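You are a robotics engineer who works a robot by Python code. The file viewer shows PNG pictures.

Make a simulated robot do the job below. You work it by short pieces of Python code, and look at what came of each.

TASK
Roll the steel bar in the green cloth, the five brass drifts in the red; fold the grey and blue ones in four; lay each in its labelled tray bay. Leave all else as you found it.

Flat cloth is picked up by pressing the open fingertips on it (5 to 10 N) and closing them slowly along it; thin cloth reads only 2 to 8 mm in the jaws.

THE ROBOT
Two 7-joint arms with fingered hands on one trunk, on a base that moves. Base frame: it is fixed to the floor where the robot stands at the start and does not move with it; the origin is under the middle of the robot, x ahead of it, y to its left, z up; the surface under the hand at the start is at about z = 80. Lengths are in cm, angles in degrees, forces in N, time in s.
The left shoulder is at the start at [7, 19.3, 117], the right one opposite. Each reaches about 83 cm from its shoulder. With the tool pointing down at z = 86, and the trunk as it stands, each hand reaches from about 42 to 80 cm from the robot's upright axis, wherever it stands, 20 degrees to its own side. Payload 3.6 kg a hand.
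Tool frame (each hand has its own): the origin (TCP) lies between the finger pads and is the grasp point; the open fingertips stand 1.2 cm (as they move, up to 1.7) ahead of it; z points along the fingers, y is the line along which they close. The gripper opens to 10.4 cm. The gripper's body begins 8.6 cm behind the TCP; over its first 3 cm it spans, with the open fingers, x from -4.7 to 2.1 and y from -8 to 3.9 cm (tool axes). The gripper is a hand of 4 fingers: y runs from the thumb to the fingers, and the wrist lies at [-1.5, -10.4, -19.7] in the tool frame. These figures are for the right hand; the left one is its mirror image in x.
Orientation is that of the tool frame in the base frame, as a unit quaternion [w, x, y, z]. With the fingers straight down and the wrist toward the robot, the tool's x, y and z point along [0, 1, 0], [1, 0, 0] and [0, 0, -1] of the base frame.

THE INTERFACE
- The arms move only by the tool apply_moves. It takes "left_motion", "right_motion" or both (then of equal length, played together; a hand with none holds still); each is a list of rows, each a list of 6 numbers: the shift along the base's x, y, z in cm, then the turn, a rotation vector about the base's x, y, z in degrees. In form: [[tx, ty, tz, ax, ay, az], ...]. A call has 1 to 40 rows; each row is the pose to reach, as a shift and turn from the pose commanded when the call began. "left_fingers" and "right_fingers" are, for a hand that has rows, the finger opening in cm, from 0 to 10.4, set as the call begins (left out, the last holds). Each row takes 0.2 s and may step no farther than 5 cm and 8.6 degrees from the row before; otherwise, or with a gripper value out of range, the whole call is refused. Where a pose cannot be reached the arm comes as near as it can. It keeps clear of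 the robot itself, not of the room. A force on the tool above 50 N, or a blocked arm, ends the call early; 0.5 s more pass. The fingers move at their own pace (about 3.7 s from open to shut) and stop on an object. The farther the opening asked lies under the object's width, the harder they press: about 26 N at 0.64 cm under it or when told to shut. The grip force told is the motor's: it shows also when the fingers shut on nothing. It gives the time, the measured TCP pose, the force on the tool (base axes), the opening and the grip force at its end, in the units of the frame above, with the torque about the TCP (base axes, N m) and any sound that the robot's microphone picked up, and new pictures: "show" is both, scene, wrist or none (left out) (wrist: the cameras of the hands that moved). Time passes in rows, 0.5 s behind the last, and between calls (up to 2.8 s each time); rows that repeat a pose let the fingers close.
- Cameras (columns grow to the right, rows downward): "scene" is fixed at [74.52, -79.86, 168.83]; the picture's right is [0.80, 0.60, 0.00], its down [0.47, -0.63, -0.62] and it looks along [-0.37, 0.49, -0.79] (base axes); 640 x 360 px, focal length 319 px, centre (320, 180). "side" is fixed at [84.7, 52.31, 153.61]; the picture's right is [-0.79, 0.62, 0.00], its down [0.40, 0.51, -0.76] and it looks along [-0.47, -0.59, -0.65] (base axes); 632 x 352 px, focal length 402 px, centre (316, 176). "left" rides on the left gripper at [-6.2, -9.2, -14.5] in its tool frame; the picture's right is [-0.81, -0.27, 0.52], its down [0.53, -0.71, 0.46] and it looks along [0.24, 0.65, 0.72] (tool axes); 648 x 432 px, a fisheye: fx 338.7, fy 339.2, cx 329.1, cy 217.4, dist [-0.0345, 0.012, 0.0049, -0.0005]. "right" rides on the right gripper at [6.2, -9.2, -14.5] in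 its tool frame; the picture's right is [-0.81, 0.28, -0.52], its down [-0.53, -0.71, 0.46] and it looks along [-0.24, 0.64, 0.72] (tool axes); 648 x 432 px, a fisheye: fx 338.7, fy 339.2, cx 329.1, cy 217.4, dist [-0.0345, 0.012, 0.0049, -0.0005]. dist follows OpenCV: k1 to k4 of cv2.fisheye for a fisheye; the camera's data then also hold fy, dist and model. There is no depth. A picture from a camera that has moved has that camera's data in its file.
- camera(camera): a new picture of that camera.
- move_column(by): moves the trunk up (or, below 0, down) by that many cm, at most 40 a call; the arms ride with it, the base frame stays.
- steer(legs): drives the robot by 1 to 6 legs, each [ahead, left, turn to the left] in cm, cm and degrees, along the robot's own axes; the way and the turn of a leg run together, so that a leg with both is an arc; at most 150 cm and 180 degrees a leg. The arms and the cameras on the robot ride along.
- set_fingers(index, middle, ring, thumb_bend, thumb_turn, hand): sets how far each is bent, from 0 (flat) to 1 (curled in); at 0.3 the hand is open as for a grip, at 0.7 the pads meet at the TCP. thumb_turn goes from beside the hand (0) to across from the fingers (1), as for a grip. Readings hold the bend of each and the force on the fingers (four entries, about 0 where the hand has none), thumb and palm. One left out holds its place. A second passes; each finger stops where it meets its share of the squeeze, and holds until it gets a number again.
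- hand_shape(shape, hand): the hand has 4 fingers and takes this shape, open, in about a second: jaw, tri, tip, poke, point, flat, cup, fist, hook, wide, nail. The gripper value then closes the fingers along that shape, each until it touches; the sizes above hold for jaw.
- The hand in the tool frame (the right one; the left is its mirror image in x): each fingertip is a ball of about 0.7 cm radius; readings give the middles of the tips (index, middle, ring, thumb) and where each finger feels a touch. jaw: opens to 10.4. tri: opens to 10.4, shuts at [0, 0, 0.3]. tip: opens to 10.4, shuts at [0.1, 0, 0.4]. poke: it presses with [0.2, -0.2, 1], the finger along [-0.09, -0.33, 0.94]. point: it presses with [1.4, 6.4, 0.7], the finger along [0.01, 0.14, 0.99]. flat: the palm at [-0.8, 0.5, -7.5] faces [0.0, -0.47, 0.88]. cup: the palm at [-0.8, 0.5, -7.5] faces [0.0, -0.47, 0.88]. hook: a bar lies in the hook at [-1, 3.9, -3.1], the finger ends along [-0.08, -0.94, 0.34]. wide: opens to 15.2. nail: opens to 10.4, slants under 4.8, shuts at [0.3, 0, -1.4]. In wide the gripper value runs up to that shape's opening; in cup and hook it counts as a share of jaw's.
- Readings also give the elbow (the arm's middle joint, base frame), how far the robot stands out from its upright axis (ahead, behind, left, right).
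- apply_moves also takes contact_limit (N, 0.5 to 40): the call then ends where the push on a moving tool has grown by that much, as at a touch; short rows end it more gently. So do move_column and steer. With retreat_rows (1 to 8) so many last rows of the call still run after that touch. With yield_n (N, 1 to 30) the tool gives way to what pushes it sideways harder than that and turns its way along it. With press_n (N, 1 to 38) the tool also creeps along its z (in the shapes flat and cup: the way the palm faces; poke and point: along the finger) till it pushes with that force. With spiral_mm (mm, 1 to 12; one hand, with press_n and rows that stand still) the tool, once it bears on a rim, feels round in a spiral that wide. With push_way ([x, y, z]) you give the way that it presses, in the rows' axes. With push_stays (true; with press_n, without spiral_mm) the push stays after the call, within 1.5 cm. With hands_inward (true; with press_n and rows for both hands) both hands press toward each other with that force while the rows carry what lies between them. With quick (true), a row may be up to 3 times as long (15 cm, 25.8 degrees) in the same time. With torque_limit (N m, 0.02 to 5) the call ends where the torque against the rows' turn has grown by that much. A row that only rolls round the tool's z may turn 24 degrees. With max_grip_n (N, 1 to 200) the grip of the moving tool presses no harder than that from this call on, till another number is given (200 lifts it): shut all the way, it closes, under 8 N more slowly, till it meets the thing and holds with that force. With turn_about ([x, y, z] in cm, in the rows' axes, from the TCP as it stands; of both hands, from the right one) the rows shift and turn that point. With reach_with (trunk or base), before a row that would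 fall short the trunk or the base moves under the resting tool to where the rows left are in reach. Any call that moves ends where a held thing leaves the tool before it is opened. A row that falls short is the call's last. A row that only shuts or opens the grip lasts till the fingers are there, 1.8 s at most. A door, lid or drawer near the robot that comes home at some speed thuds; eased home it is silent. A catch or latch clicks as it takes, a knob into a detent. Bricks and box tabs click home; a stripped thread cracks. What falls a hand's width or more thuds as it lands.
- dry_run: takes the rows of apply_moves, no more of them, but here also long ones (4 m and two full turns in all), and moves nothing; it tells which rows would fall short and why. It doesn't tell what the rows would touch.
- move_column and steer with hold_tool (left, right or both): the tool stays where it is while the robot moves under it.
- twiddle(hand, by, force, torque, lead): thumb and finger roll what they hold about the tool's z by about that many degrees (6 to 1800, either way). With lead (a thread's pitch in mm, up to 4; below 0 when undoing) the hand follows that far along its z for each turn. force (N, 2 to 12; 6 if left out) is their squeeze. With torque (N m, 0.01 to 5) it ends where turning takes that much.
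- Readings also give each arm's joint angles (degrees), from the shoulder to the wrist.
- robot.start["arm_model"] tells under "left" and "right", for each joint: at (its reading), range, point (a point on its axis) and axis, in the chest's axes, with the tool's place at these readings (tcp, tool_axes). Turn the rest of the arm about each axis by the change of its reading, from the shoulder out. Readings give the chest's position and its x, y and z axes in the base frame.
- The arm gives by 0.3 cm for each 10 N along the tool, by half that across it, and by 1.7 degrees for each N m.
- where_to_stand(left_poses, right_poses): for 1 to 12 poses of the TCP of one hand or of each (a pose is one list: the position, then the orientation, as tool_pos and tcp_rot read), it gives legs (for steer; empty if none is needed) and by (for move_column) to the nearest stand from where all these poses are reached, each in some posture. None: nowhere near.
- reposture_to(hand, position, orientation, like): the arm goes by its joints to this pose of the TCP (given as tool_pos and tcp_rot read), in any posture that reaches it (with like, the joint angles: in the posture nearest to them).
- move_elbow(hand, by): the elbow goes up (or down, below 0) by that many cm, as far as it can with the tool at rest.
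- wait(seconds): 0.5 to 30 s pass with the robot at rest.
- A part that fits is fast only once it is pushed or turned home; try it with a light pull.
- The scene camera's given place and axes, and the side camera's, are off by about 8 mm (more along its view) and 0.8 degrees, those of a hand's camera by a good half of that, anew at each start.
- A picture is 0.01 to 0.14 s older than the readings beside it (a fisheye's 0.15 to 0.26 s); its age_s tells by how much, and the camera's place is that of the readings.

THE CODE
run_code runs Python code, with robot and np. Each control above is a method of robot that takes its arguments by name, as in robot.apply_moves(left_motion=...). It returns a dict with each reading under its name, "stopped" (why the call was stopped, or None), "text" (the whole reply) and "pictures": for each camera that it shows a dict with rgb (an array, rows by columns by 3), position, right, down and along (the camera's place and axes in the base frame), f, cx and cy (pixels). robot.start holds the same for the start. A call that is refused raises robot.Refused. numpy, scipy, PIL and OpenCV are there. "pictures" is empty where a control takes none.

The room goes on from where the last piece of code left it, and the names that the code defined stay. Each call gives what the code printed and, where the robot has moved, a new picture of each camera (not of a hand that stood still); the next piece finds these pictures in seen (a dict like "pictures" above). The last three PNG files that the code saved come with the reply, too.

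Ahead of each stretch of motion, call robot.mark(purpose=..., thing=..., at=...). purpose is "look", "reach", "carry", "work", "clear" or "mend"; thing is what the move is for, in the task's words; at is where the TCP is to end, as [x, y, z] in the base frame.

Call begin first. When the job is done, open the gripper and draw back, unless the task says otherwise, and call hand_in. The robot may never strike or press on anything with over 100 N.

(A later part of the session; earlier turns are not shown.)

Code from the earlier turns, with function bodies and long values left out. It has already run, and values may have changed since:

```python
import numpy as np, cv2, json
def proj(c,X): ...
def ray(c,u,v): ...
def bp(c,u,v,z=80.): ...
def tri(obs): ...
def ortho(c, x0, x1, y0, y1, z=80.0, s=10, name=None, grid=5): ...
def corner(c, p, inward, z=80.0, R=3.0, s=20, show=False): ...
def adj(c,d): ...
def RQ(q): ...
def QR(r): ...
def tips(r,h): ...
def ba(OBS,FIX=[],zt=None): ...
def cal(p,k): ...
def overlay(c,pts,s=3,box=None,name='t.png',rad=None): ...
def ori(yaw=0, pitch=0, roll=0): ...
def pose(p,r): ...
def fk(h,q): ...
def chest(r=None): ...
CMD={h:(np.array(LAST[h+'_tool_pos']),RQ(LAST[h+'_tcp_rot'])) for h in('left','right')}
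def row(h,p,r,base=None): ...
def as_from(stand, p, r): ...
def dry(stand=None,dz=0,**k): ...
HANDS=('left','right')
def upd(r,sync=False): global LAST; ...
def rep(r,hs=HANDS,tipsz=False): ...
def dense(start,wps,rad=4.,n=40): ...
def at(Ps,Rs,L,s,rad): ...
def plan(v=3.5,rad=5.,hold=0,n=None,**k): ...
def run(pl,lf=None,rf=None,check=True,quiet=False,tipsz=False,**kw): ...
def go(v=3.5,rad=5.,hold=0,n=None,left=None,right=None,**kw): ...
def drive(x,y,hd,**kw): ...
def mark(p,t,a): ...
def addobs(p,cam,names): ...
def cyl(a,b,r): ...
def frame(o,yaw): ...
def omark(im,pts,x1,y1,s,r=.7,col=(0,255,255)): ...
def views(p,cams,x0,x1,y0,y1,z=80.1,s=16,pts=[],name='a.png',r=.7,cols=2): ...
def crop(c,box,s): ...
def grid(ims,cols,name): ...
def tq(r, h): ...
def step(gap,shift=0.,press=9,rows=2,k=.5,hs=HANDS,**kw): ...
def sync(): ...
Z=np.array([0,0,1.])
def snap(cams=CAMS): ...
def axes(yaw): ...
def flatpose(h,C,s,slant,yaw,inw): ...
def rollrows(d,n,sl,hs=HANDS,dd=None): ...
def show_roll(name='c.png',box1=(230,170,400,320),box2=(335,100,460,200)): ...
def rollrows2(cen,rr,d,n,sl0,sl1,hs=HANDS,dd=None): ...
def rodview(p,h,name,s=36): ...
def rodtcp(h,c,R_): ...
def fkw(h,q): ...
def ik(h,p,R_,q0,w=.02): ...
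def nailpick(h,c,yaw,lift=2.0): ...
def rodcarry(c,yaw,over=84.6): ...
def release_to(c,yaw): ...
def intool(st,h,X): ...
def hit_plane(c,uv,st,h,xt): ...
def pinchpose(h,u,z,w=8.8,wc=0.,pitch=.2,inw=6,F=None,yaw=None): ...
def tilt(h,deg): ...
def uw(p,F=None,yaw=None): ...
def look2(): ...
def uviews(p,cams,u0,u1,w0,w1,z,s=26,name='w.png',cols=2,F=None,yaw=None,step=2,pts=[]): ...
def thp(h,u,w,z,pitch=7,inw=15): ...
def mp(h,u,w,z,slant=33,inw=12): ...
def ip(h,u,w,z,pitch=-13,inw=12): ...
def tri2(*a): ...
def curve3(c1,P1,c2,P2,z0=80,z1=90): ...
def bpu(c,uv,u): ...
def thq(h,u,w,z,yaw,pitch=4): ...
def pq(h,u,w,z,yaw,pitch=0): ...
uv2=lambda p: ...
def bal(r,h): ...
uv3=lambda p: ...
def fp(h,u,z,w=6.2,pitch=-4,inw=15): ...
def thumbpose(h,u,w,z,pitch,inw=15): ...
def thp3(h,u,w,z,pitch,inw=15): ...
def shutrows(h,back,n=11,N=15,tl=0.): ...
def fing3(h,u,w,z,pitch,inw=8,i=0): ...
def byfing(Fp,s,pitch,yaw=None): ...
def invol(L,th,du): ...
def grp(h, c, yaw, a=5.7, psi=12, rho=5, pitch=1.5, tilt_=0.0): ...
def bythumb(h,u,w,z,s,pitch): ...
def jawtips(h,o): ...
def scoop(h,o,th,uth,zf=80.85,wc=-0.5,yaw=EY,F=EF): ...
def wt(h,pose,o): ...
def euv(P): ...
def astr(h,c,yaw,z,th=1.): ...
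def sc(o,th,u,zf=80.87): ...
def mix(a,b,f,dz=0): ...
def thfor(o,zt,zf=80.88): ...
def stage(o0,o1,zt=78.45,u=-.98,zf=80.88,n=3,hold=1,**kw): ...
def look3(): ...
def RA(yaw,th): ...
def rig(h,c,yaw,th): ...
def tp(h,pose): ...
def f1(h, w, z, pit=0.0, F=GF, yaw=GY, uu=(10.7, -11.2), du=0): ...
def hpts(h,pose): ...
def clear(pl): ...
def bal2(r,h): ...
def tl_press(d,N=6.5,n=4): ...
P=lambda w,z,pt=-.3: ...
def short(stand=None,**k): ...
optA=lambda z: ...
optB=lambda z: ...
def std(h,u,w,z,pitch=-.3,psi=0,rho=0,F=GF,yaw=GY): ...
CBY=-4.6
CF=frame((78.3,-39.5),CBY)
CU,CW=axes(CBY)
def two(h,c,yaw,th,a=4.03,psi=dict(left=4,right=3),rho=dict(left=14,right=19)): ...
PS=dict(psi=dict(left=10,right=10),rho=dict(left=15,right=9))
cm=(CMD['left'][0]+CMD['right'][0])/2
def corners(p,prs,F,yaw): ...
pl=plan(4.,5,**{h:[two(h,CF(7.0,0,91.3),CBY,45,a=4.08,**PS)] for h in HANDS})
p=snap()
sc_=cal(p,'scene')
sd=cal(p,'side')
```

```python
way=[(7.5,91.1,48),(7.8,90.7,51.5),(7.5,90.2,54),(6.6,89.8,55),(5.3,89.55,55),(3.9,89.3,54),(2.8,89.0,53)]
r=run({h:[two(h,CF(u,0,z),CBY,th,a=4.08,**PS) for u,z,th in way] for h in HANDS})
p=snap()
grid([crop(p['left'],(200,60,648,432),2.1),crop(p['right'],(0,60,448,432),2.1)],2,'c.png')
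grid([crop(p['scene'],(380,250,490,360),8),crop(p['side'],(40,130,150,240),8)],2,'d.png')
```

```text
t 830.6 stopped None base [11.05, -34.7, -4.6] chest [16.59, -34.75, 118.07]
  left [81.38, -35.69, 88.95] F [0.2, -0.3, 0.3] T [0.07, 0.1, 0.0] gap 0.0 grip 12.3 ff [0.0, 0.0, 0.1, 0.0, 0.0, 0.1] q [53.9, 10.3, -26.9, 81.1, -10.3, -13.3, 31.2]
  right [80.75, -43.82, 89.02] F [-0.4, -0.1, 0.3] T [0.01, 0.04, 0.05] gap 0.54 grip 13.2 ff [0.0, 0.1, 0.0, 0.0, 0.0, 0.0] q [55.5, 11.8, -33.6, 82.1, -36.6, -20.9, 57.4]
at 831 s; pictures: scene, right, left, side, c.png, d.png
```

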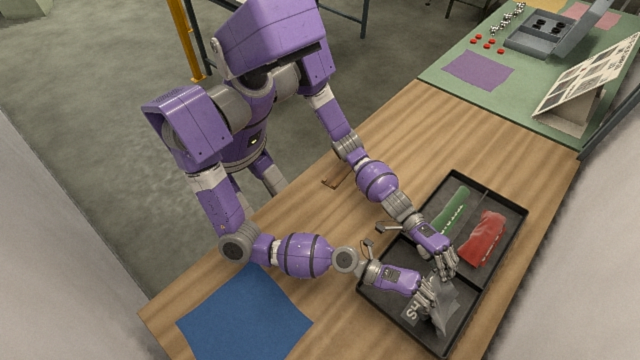

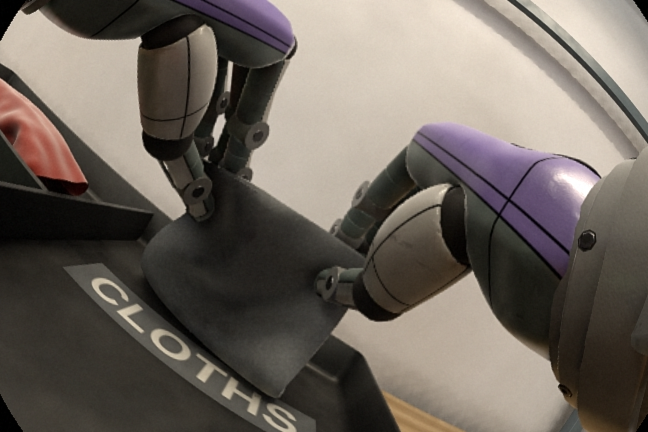

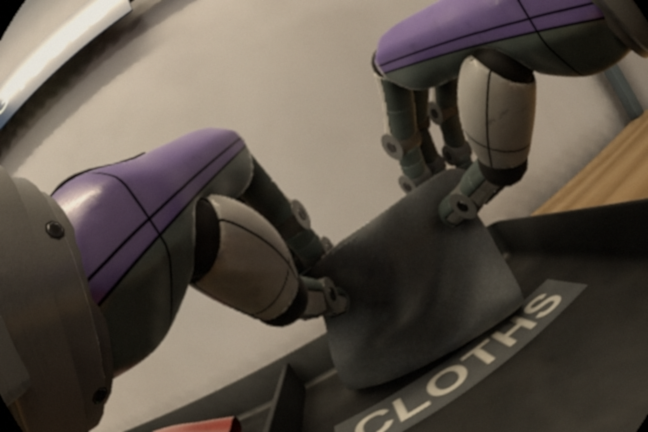

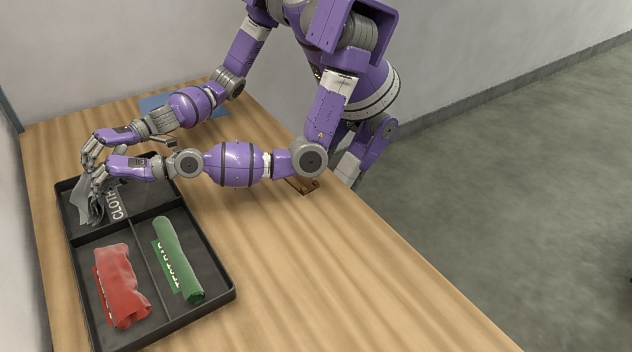

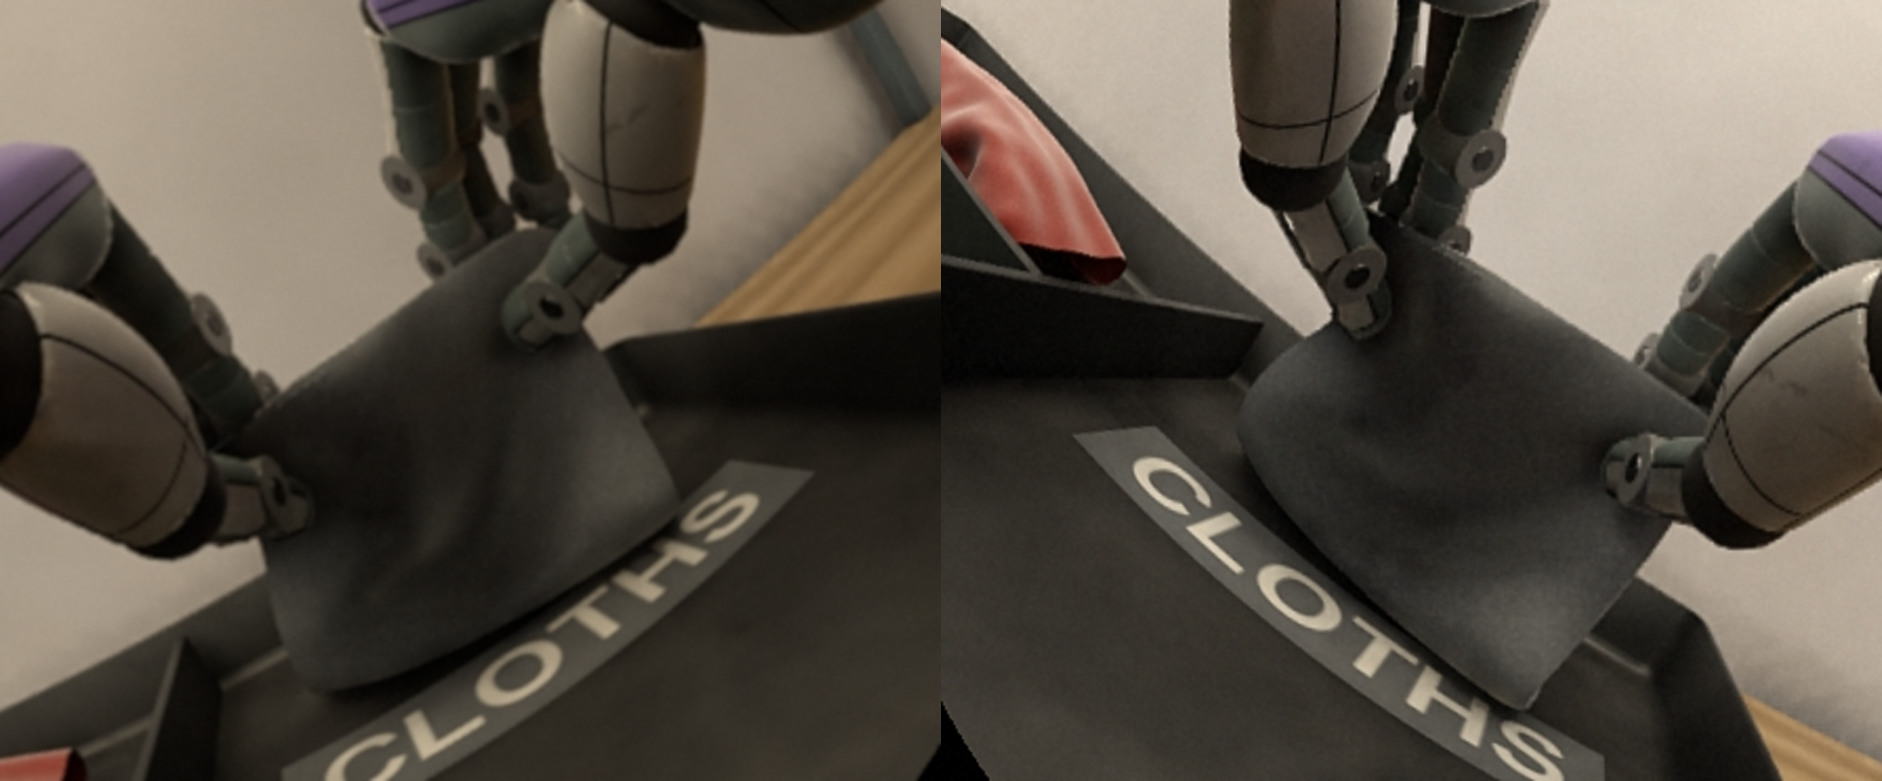

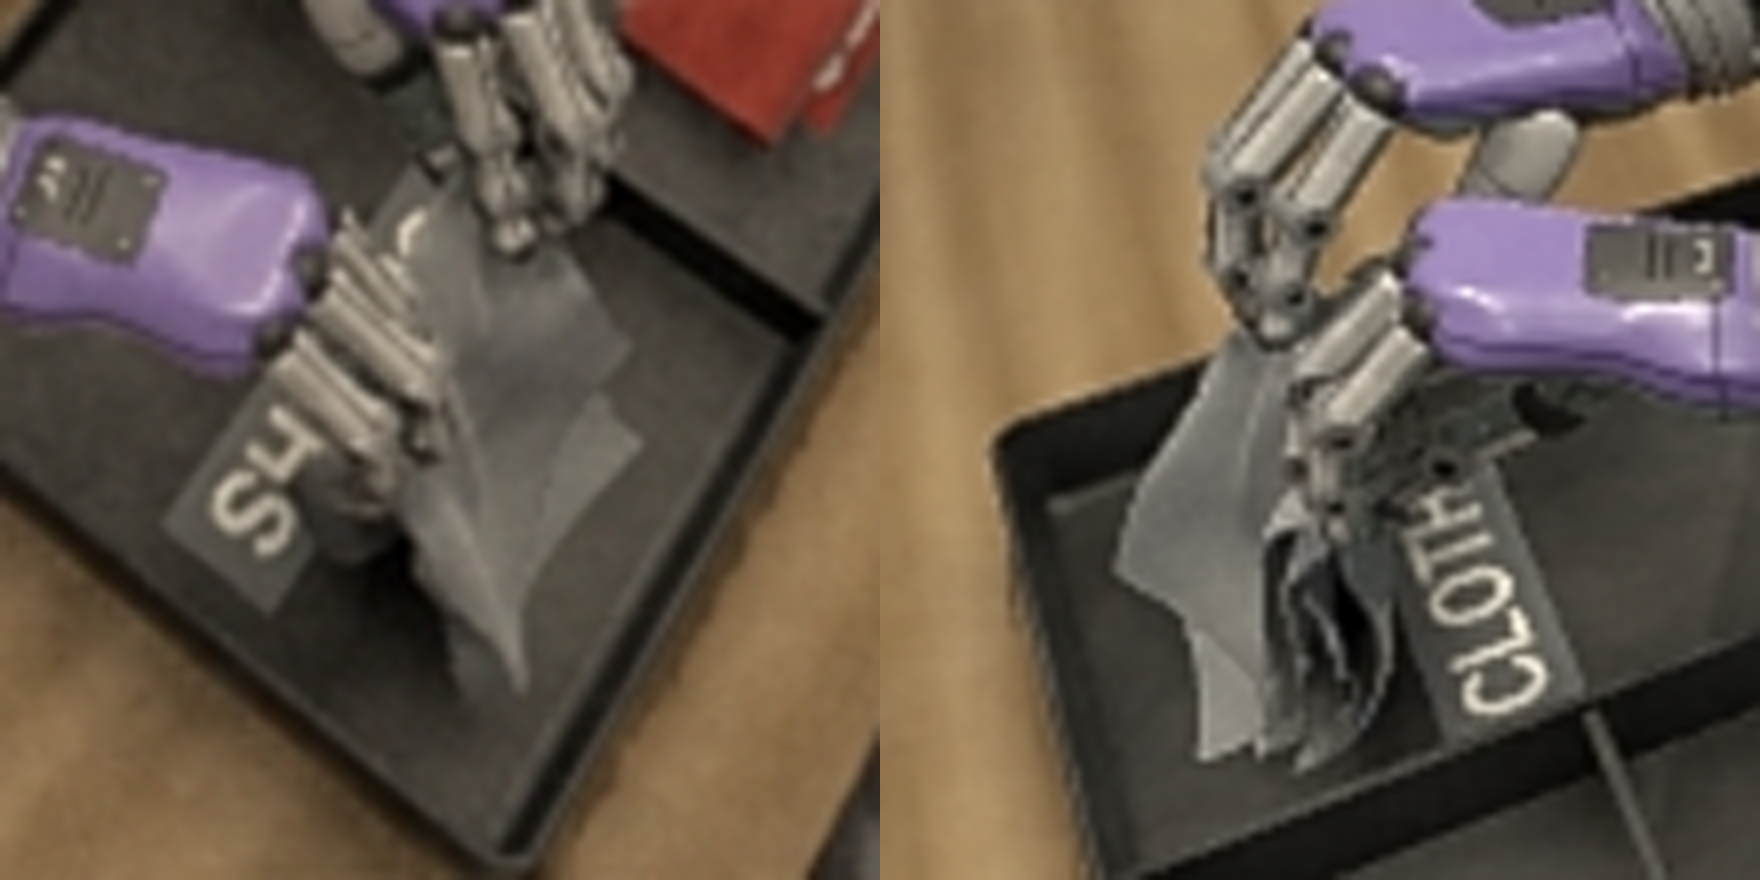

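```python
way=[(2.2,88.8,52.5),(1.2,88.3,51),(0,87.5,48),(-1.1,86.5,44),(-1.9,85.4,40),(-2.4,84.4,36),(-2.7,83.7,33),(-2.8,83.3,31)]
r=run({h:[two(h,CF(u,0,z),CBY,th,a=4.08,**PS) for u,z,th in way] for h in HANDS},tipsz=True)
p=snap()
grid([crop(p['left'],(200,60,648,432),2.1),crop(p['right'],(0,60,448,432),2.1)],2,'c.png')
grid([crop(p['scene'],(370,250,480,360),8),crop(p['side'],(50,130,160,240),8)],2,'d.png')
```

```text
t 832.8 stopped None base [11.05, -34.7, -4.6] chest [16.59, -34.75, 118.09]
  left [75.81, -35.26, 83.3] F [0.2, 0.0, 0.5] T [0.06, 0.1, -0.02] gap 0.0 grip 12.9 ff [0.1, 0.0, 0.0, 0.0, 0.0, 0.0] q [54.2, 18.6, -35.9, 90.8, 5.6, -37.0, 34.3]
    tips [[-0.53, 0.35, 0.41], [1.18, 0.26, 0.58], [2.66, -0.06, -0.01], [0.02, -1.21, 0.46]] world [[76.09, -35.95, 83.2], [76.69, -34.39, 82.78], [76.69, -32.78, 82.92], [75.02, -35.09, 82.29]]
  right [75.16, -43.36, 83.31] F [-0.4, -0.1, 0.3] T [0.01, 0.01, 0.04] gap 0.5 grip 12.9 ff [0.0, 0.0, 0.0, 0.1, 0.0, 0.0] q [58.5, 21.2, -45.3, 91.8, -5.5, -42.7, 47.8]
    tips [[0.63, 0.89, 0.39], [-1.12, 0.83, 0.45], [-2.88, 0.28, -0.04], [0.04, -0.62, 0.13]] world [[76.02, -42.6, 83.46], [76.26, -44.33, 83.3], [75.8, -46.18, 83.36], [74.69, -43.37, 82.88]]
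at 833 s; pictures: scene, right, left, side, c.png, d.png
```

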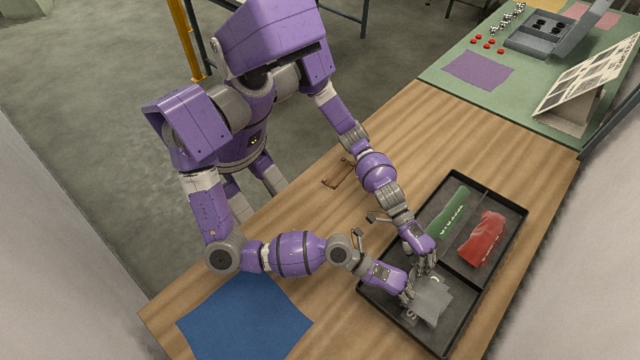

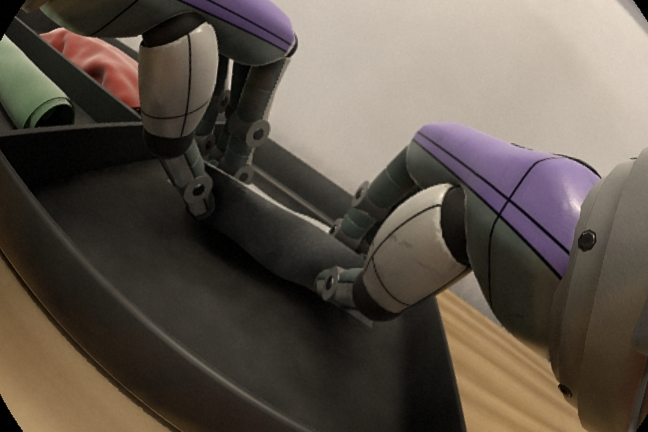

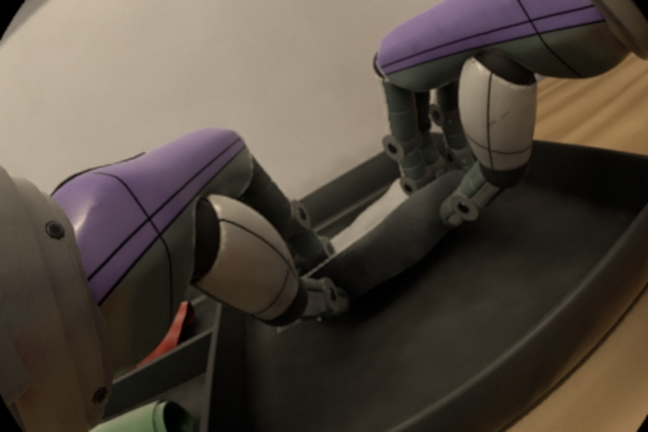

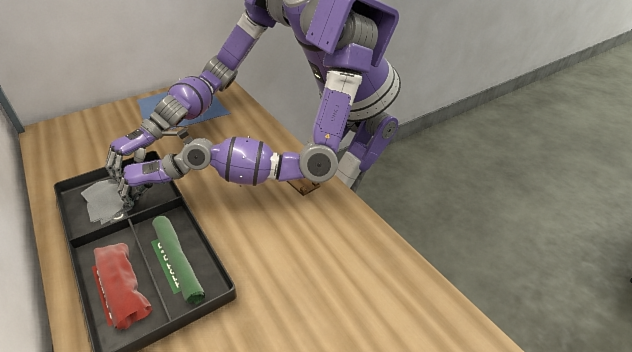

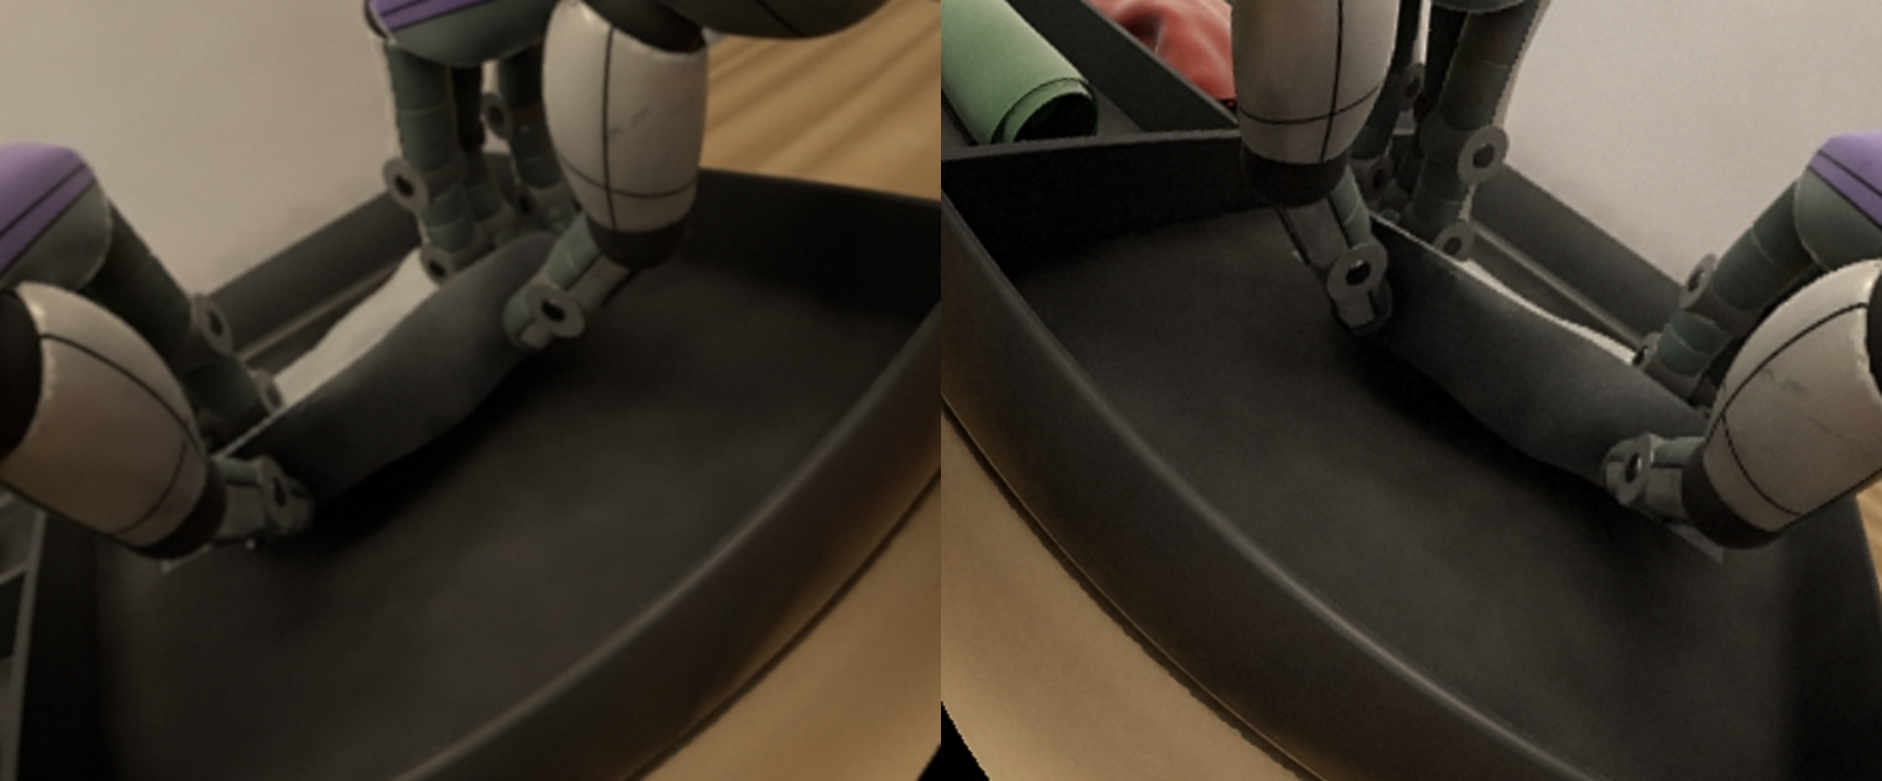

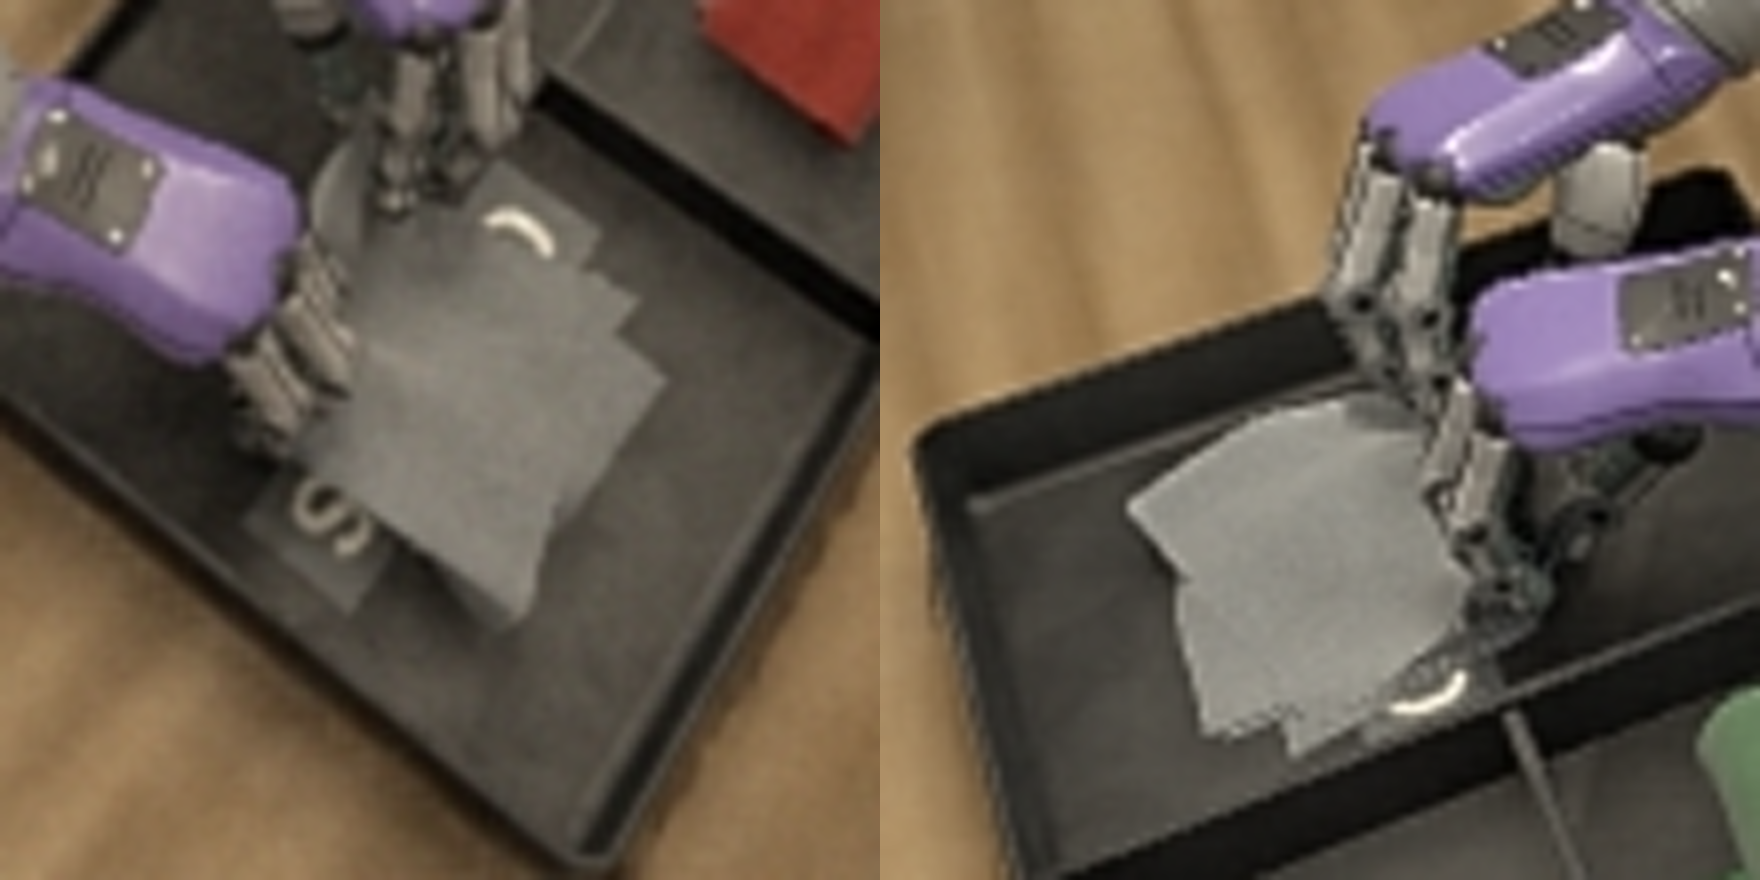

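```python
mark('clear','grey cloth',CF(-5.4,-4,84))
way=[(-2.8,83.35,31),(-2.9,83.45,30),(-3.1,83.55,28),(-3.5,83.6,26),(-4.1,83.65,23),(-4.7,83.7,20),(-5.1,83.8,18),(-5.2,83.85,17)]
r=run({h:[two(h,CF(u,0,z),CBY,th,a=4.08,**PS) for u,z,th in way] for h in HANDS},lf=4.6,rf=4.6,tipsz=True)
p=snap()
grid([crop(p['left'],(200,60,648,432),2.1),crop(p['right'],(0,60,448,432),2.1)],2,'c.png')
grid([crop(p['scene'],(370,250,480,360),8),crop(p['side'],(50,130,160,240),8)],2,'d.png')
uviews(p,['scene','side'],-14,14,-13,13,80.8,s=30,name='w.png',F=CF,yaw=CBY)
```

```text
t 835.7 stopped None base [11.05, -34.7, -4.6] chest [16.6, -34.75, 118.09]
  left [73.44, -35.07, 83.91] F [0.2, -0.4, 0.6] T [0.1, 0.1, 0.01] gap 4.57 grip 0.0 ff [0.0, 0.1, 0.0, 0.1, 0.0, 0.0] q [59.4, 20.5, -37.4, 94.4, 19.3, -54.5, 32.9]
    tips [[-0.56, 3.01, 0.46], [1.1, 3.0, 0.47], [2.77, 3.16, 0.1], [-0.05, -3.1, 0.26]] world [[76.15, -36.47, 84.45], [76.66, -34.93, 84.11], [77.25, -33.32, 84.18], [70.61, -34.41, 82.79]]
  right [72.77, -43.21, 83.81] F [-0.4, -0.2, 0.0] T [0.02, -0.04, 0.01] gap 4.54 grip 0.1 ff [0.0, 0.0, 0.0, 0.0, 0.0, 0.1] q [65.0, 23.7, -47.8, 95.2, 13.3, -57.5, 43.7]
    tips [[0.64, 3.04, 0.37], [-1.09, 2.97, 0.43], [-2.84, 2.97, 0.08], [-0.05, -3.05, 0.24]] world [[75.69, -42.25, 84.39], [75.86, -43.96, 84.14], [75.98, -45.73, 84.29], [69.93, -43.51, 82.71]]
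at 836 s; pictures: scene, right, left, side, c.png, d.png, w.png
```

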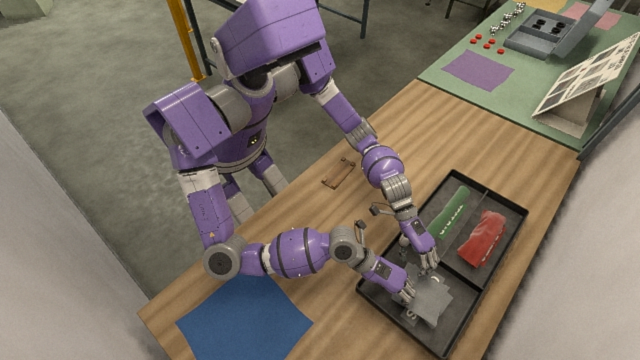

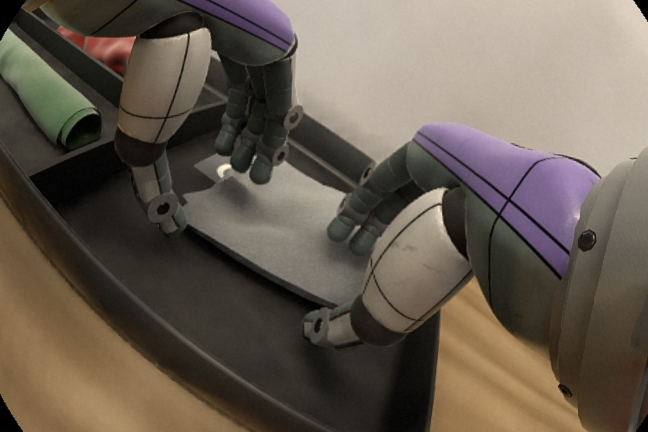

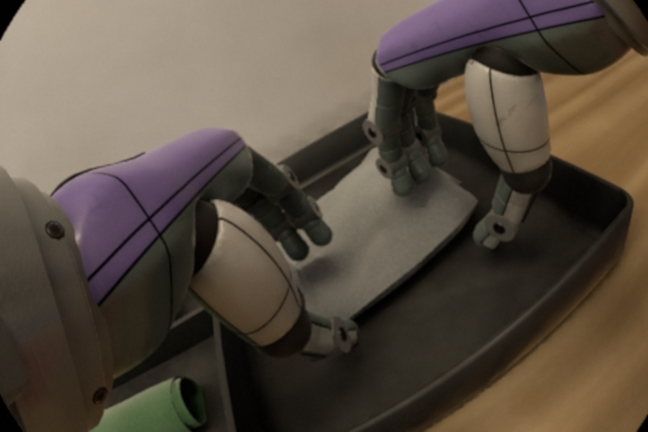

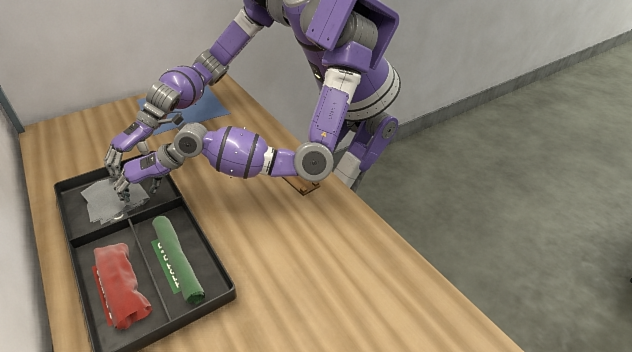

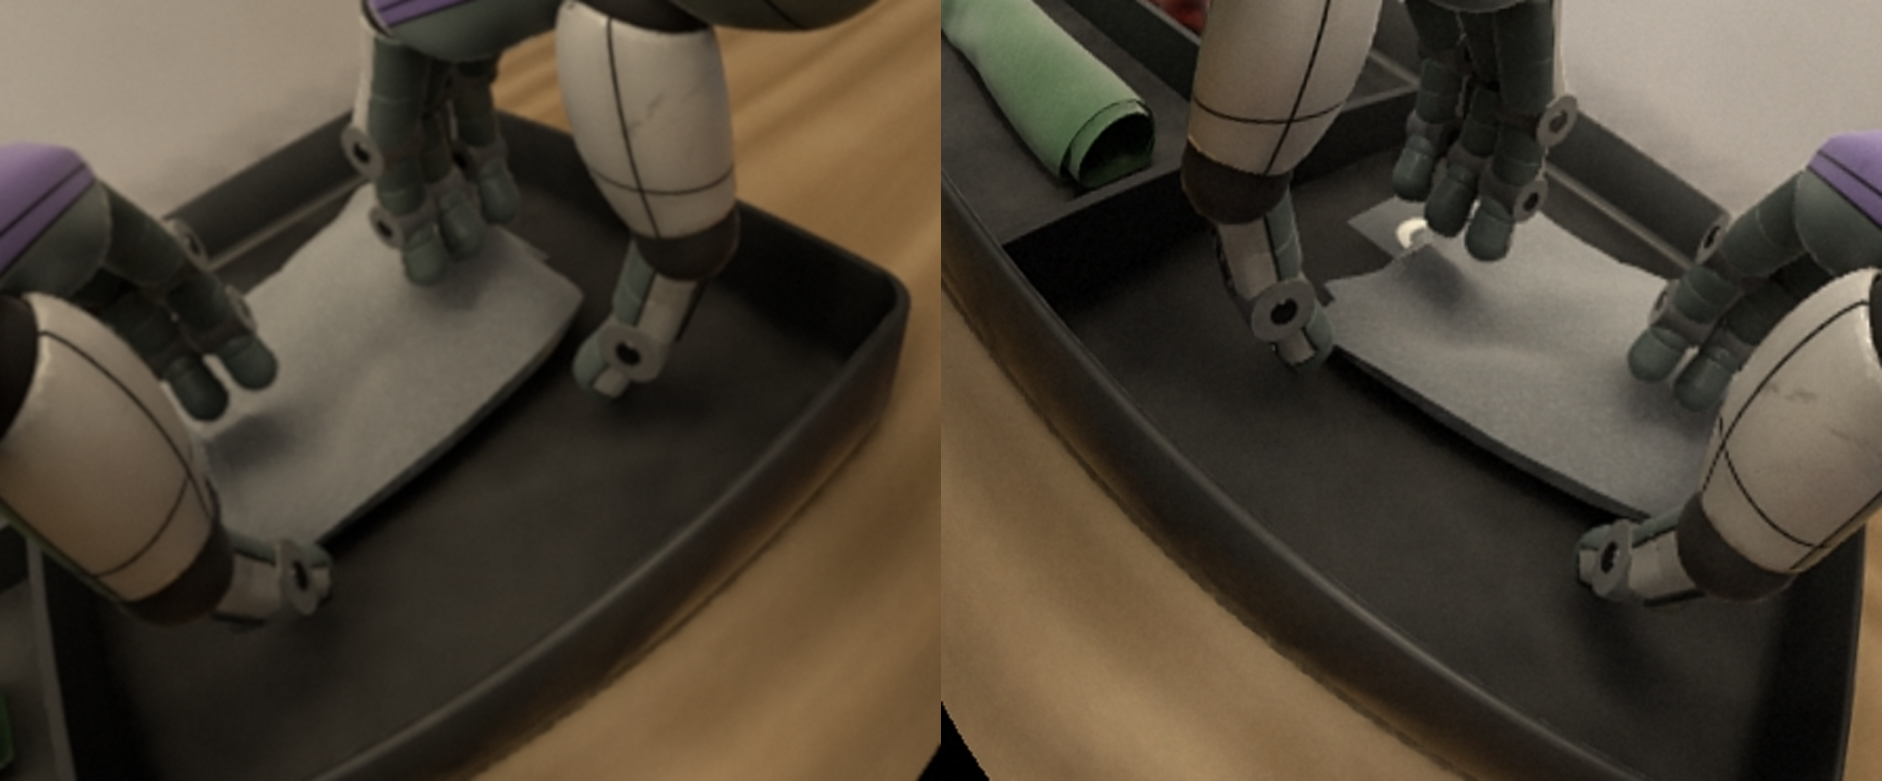

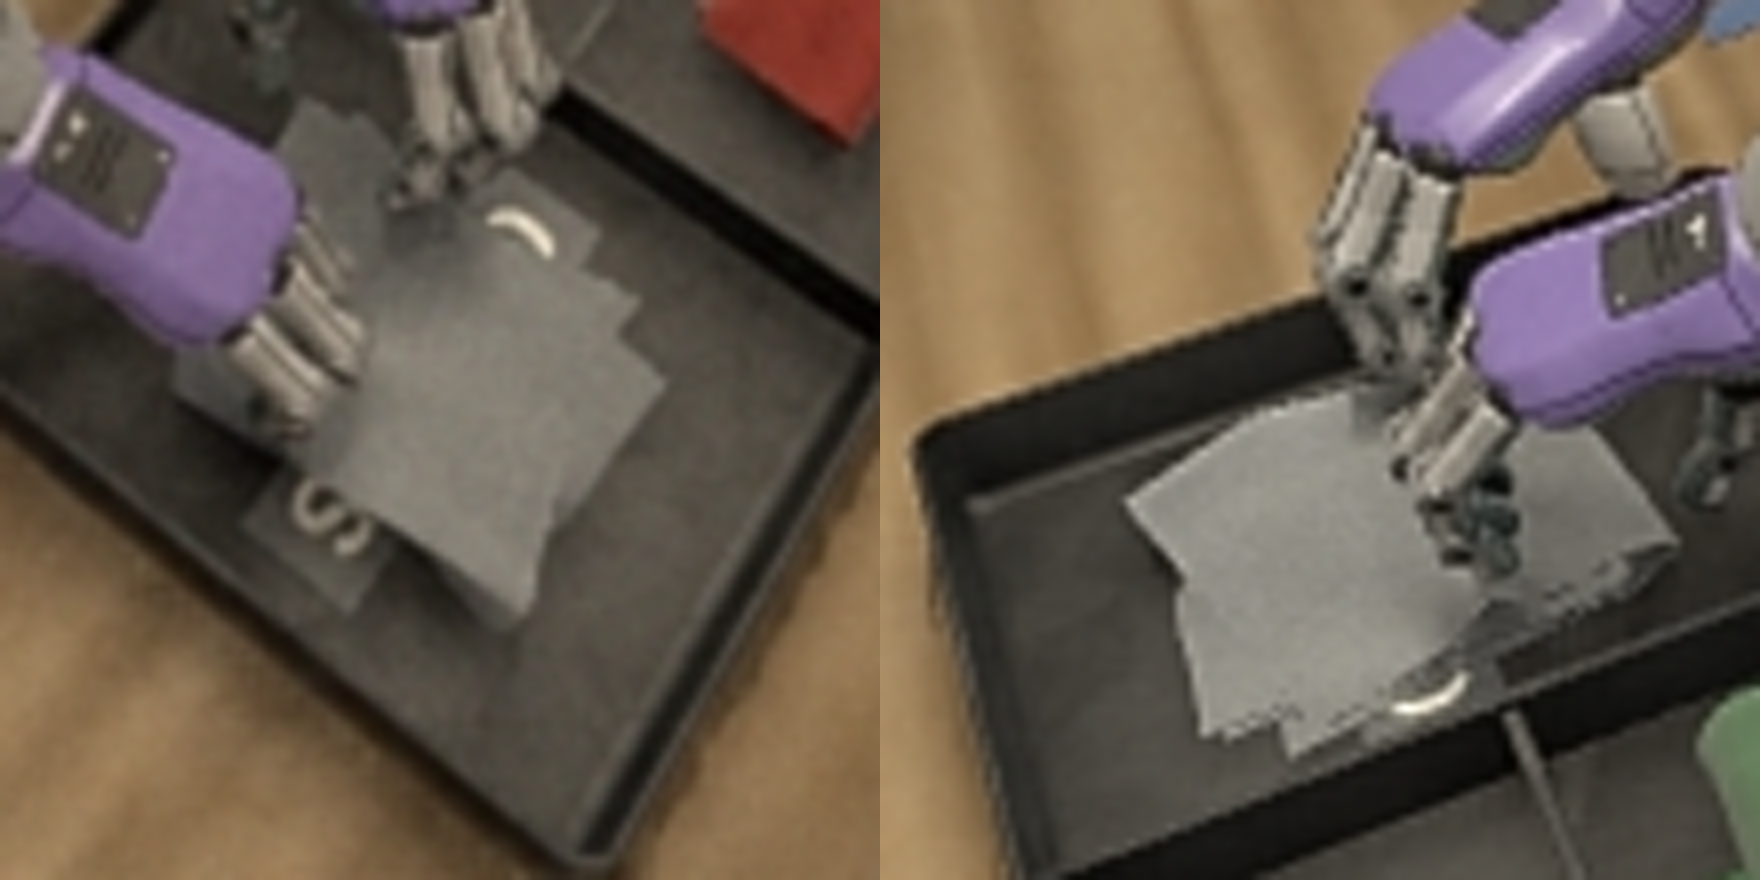

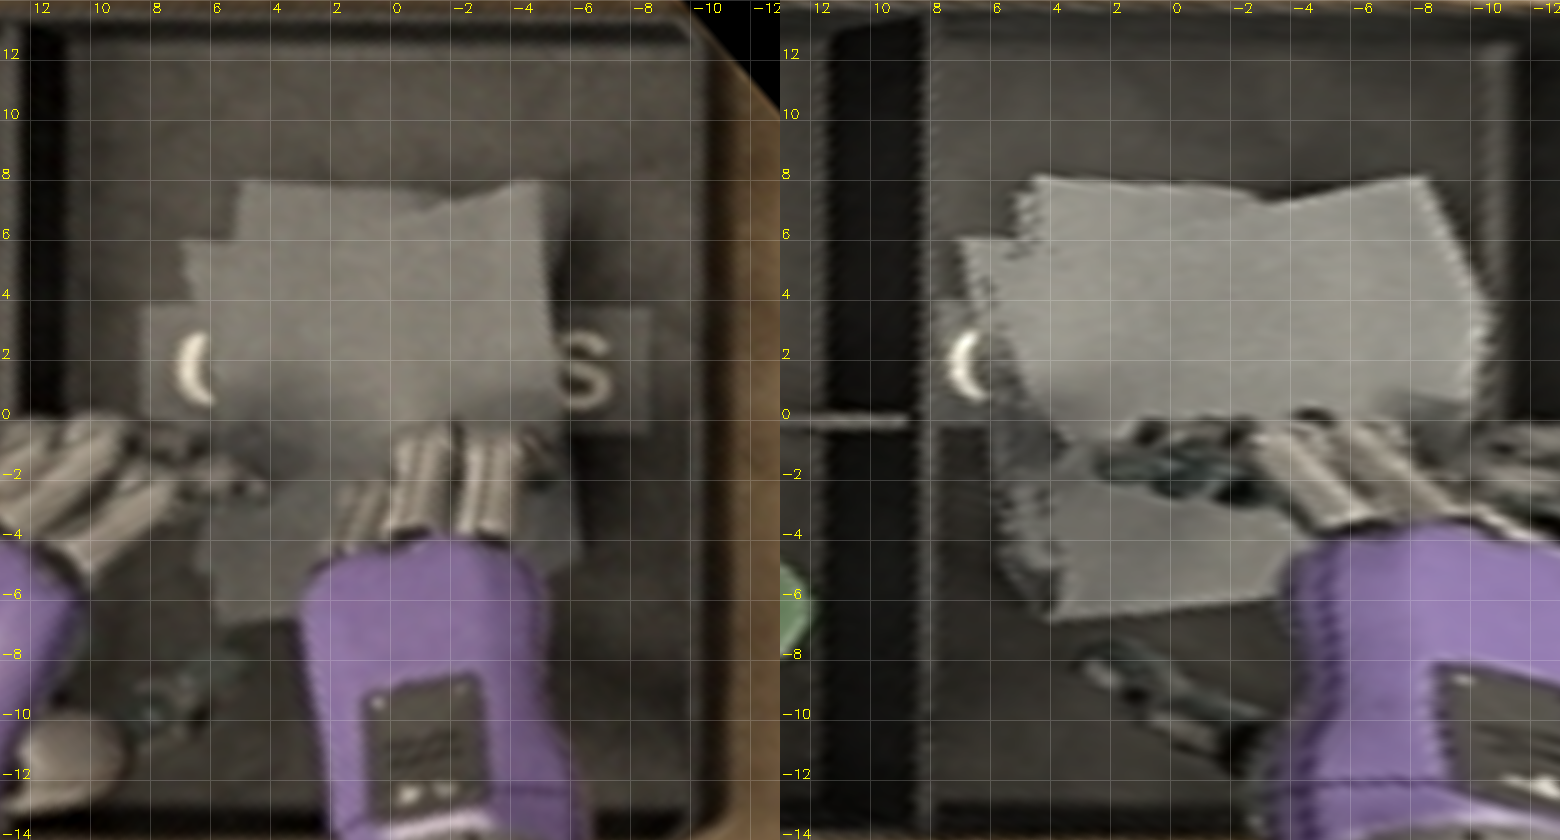

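```python
def byth(h,u,z,th,w=0):
    p_,R=two(h,CF(0,w,0),CBY,th,a=4.08,**PS);T=p_+R.apply([0,-3.08,.27]);q=uw(T,CF,CBY)
    return p_+CU*(u-q[0])+Z*(z-q[2]),R
way=[(-7.8,82.3,19.5),(-7.45,81.75,22.5),(-7.0,81.5,25),(-6.4,81.45,27.5),(-5.7,81.45,29.5),(-5,81.45,31),(-4.3,81.45,32),(-3.8,81.45,32)]
mark('work','grey cloth',byth('right',-1.6,81.45,32)[0])
r=run({h:[byth(h,u+(.5 if h=='right' else 0)*min(1,i/2),z,th) for i,(u,z,th) in enumerate(way)] for h in HANDS})
p=snap()
grid([crop(p['left'],(200,60,648,432),2.1),crop(p['right'],(0,60,448,432),2.1)],2,'c.png')
uviews(p,['scene','side'],-14,14,-13,13,80.8,s=30,name='w.png',F=CF,yaw=CBY)
```

```text
t 837.8 stopped None base [11.05, -34.7, -4.6] chest [16.59, -34.74, 118.09]
  left [77.31, -35.36, 83.26] F [0.0, 0.0, 0.6] T [0.07, 0.1, -0.02] gap 4.61 grip 0.0 ff [0.0, 0.1, 0.0, 0.0, 0.1, 0.0] q [56.1, 17.7, -36.0, 86.8, 6.8, -34.2, 32.8]
  right [77.06, -43.59, 83.29] F [-0.3, -0.1, 0.1] T [0.01, -0.01, 0.02] gap 4.54 grip 0.1 ff [0.0, 0.0, 0.1, 0.0, 0.1, 0.0] q [61.0, 20.2, -45.7, 86.9, -4.8, -39.3, 47.8]
at 838 s; pictures: scene, right, left, side, c.png, w.png
```

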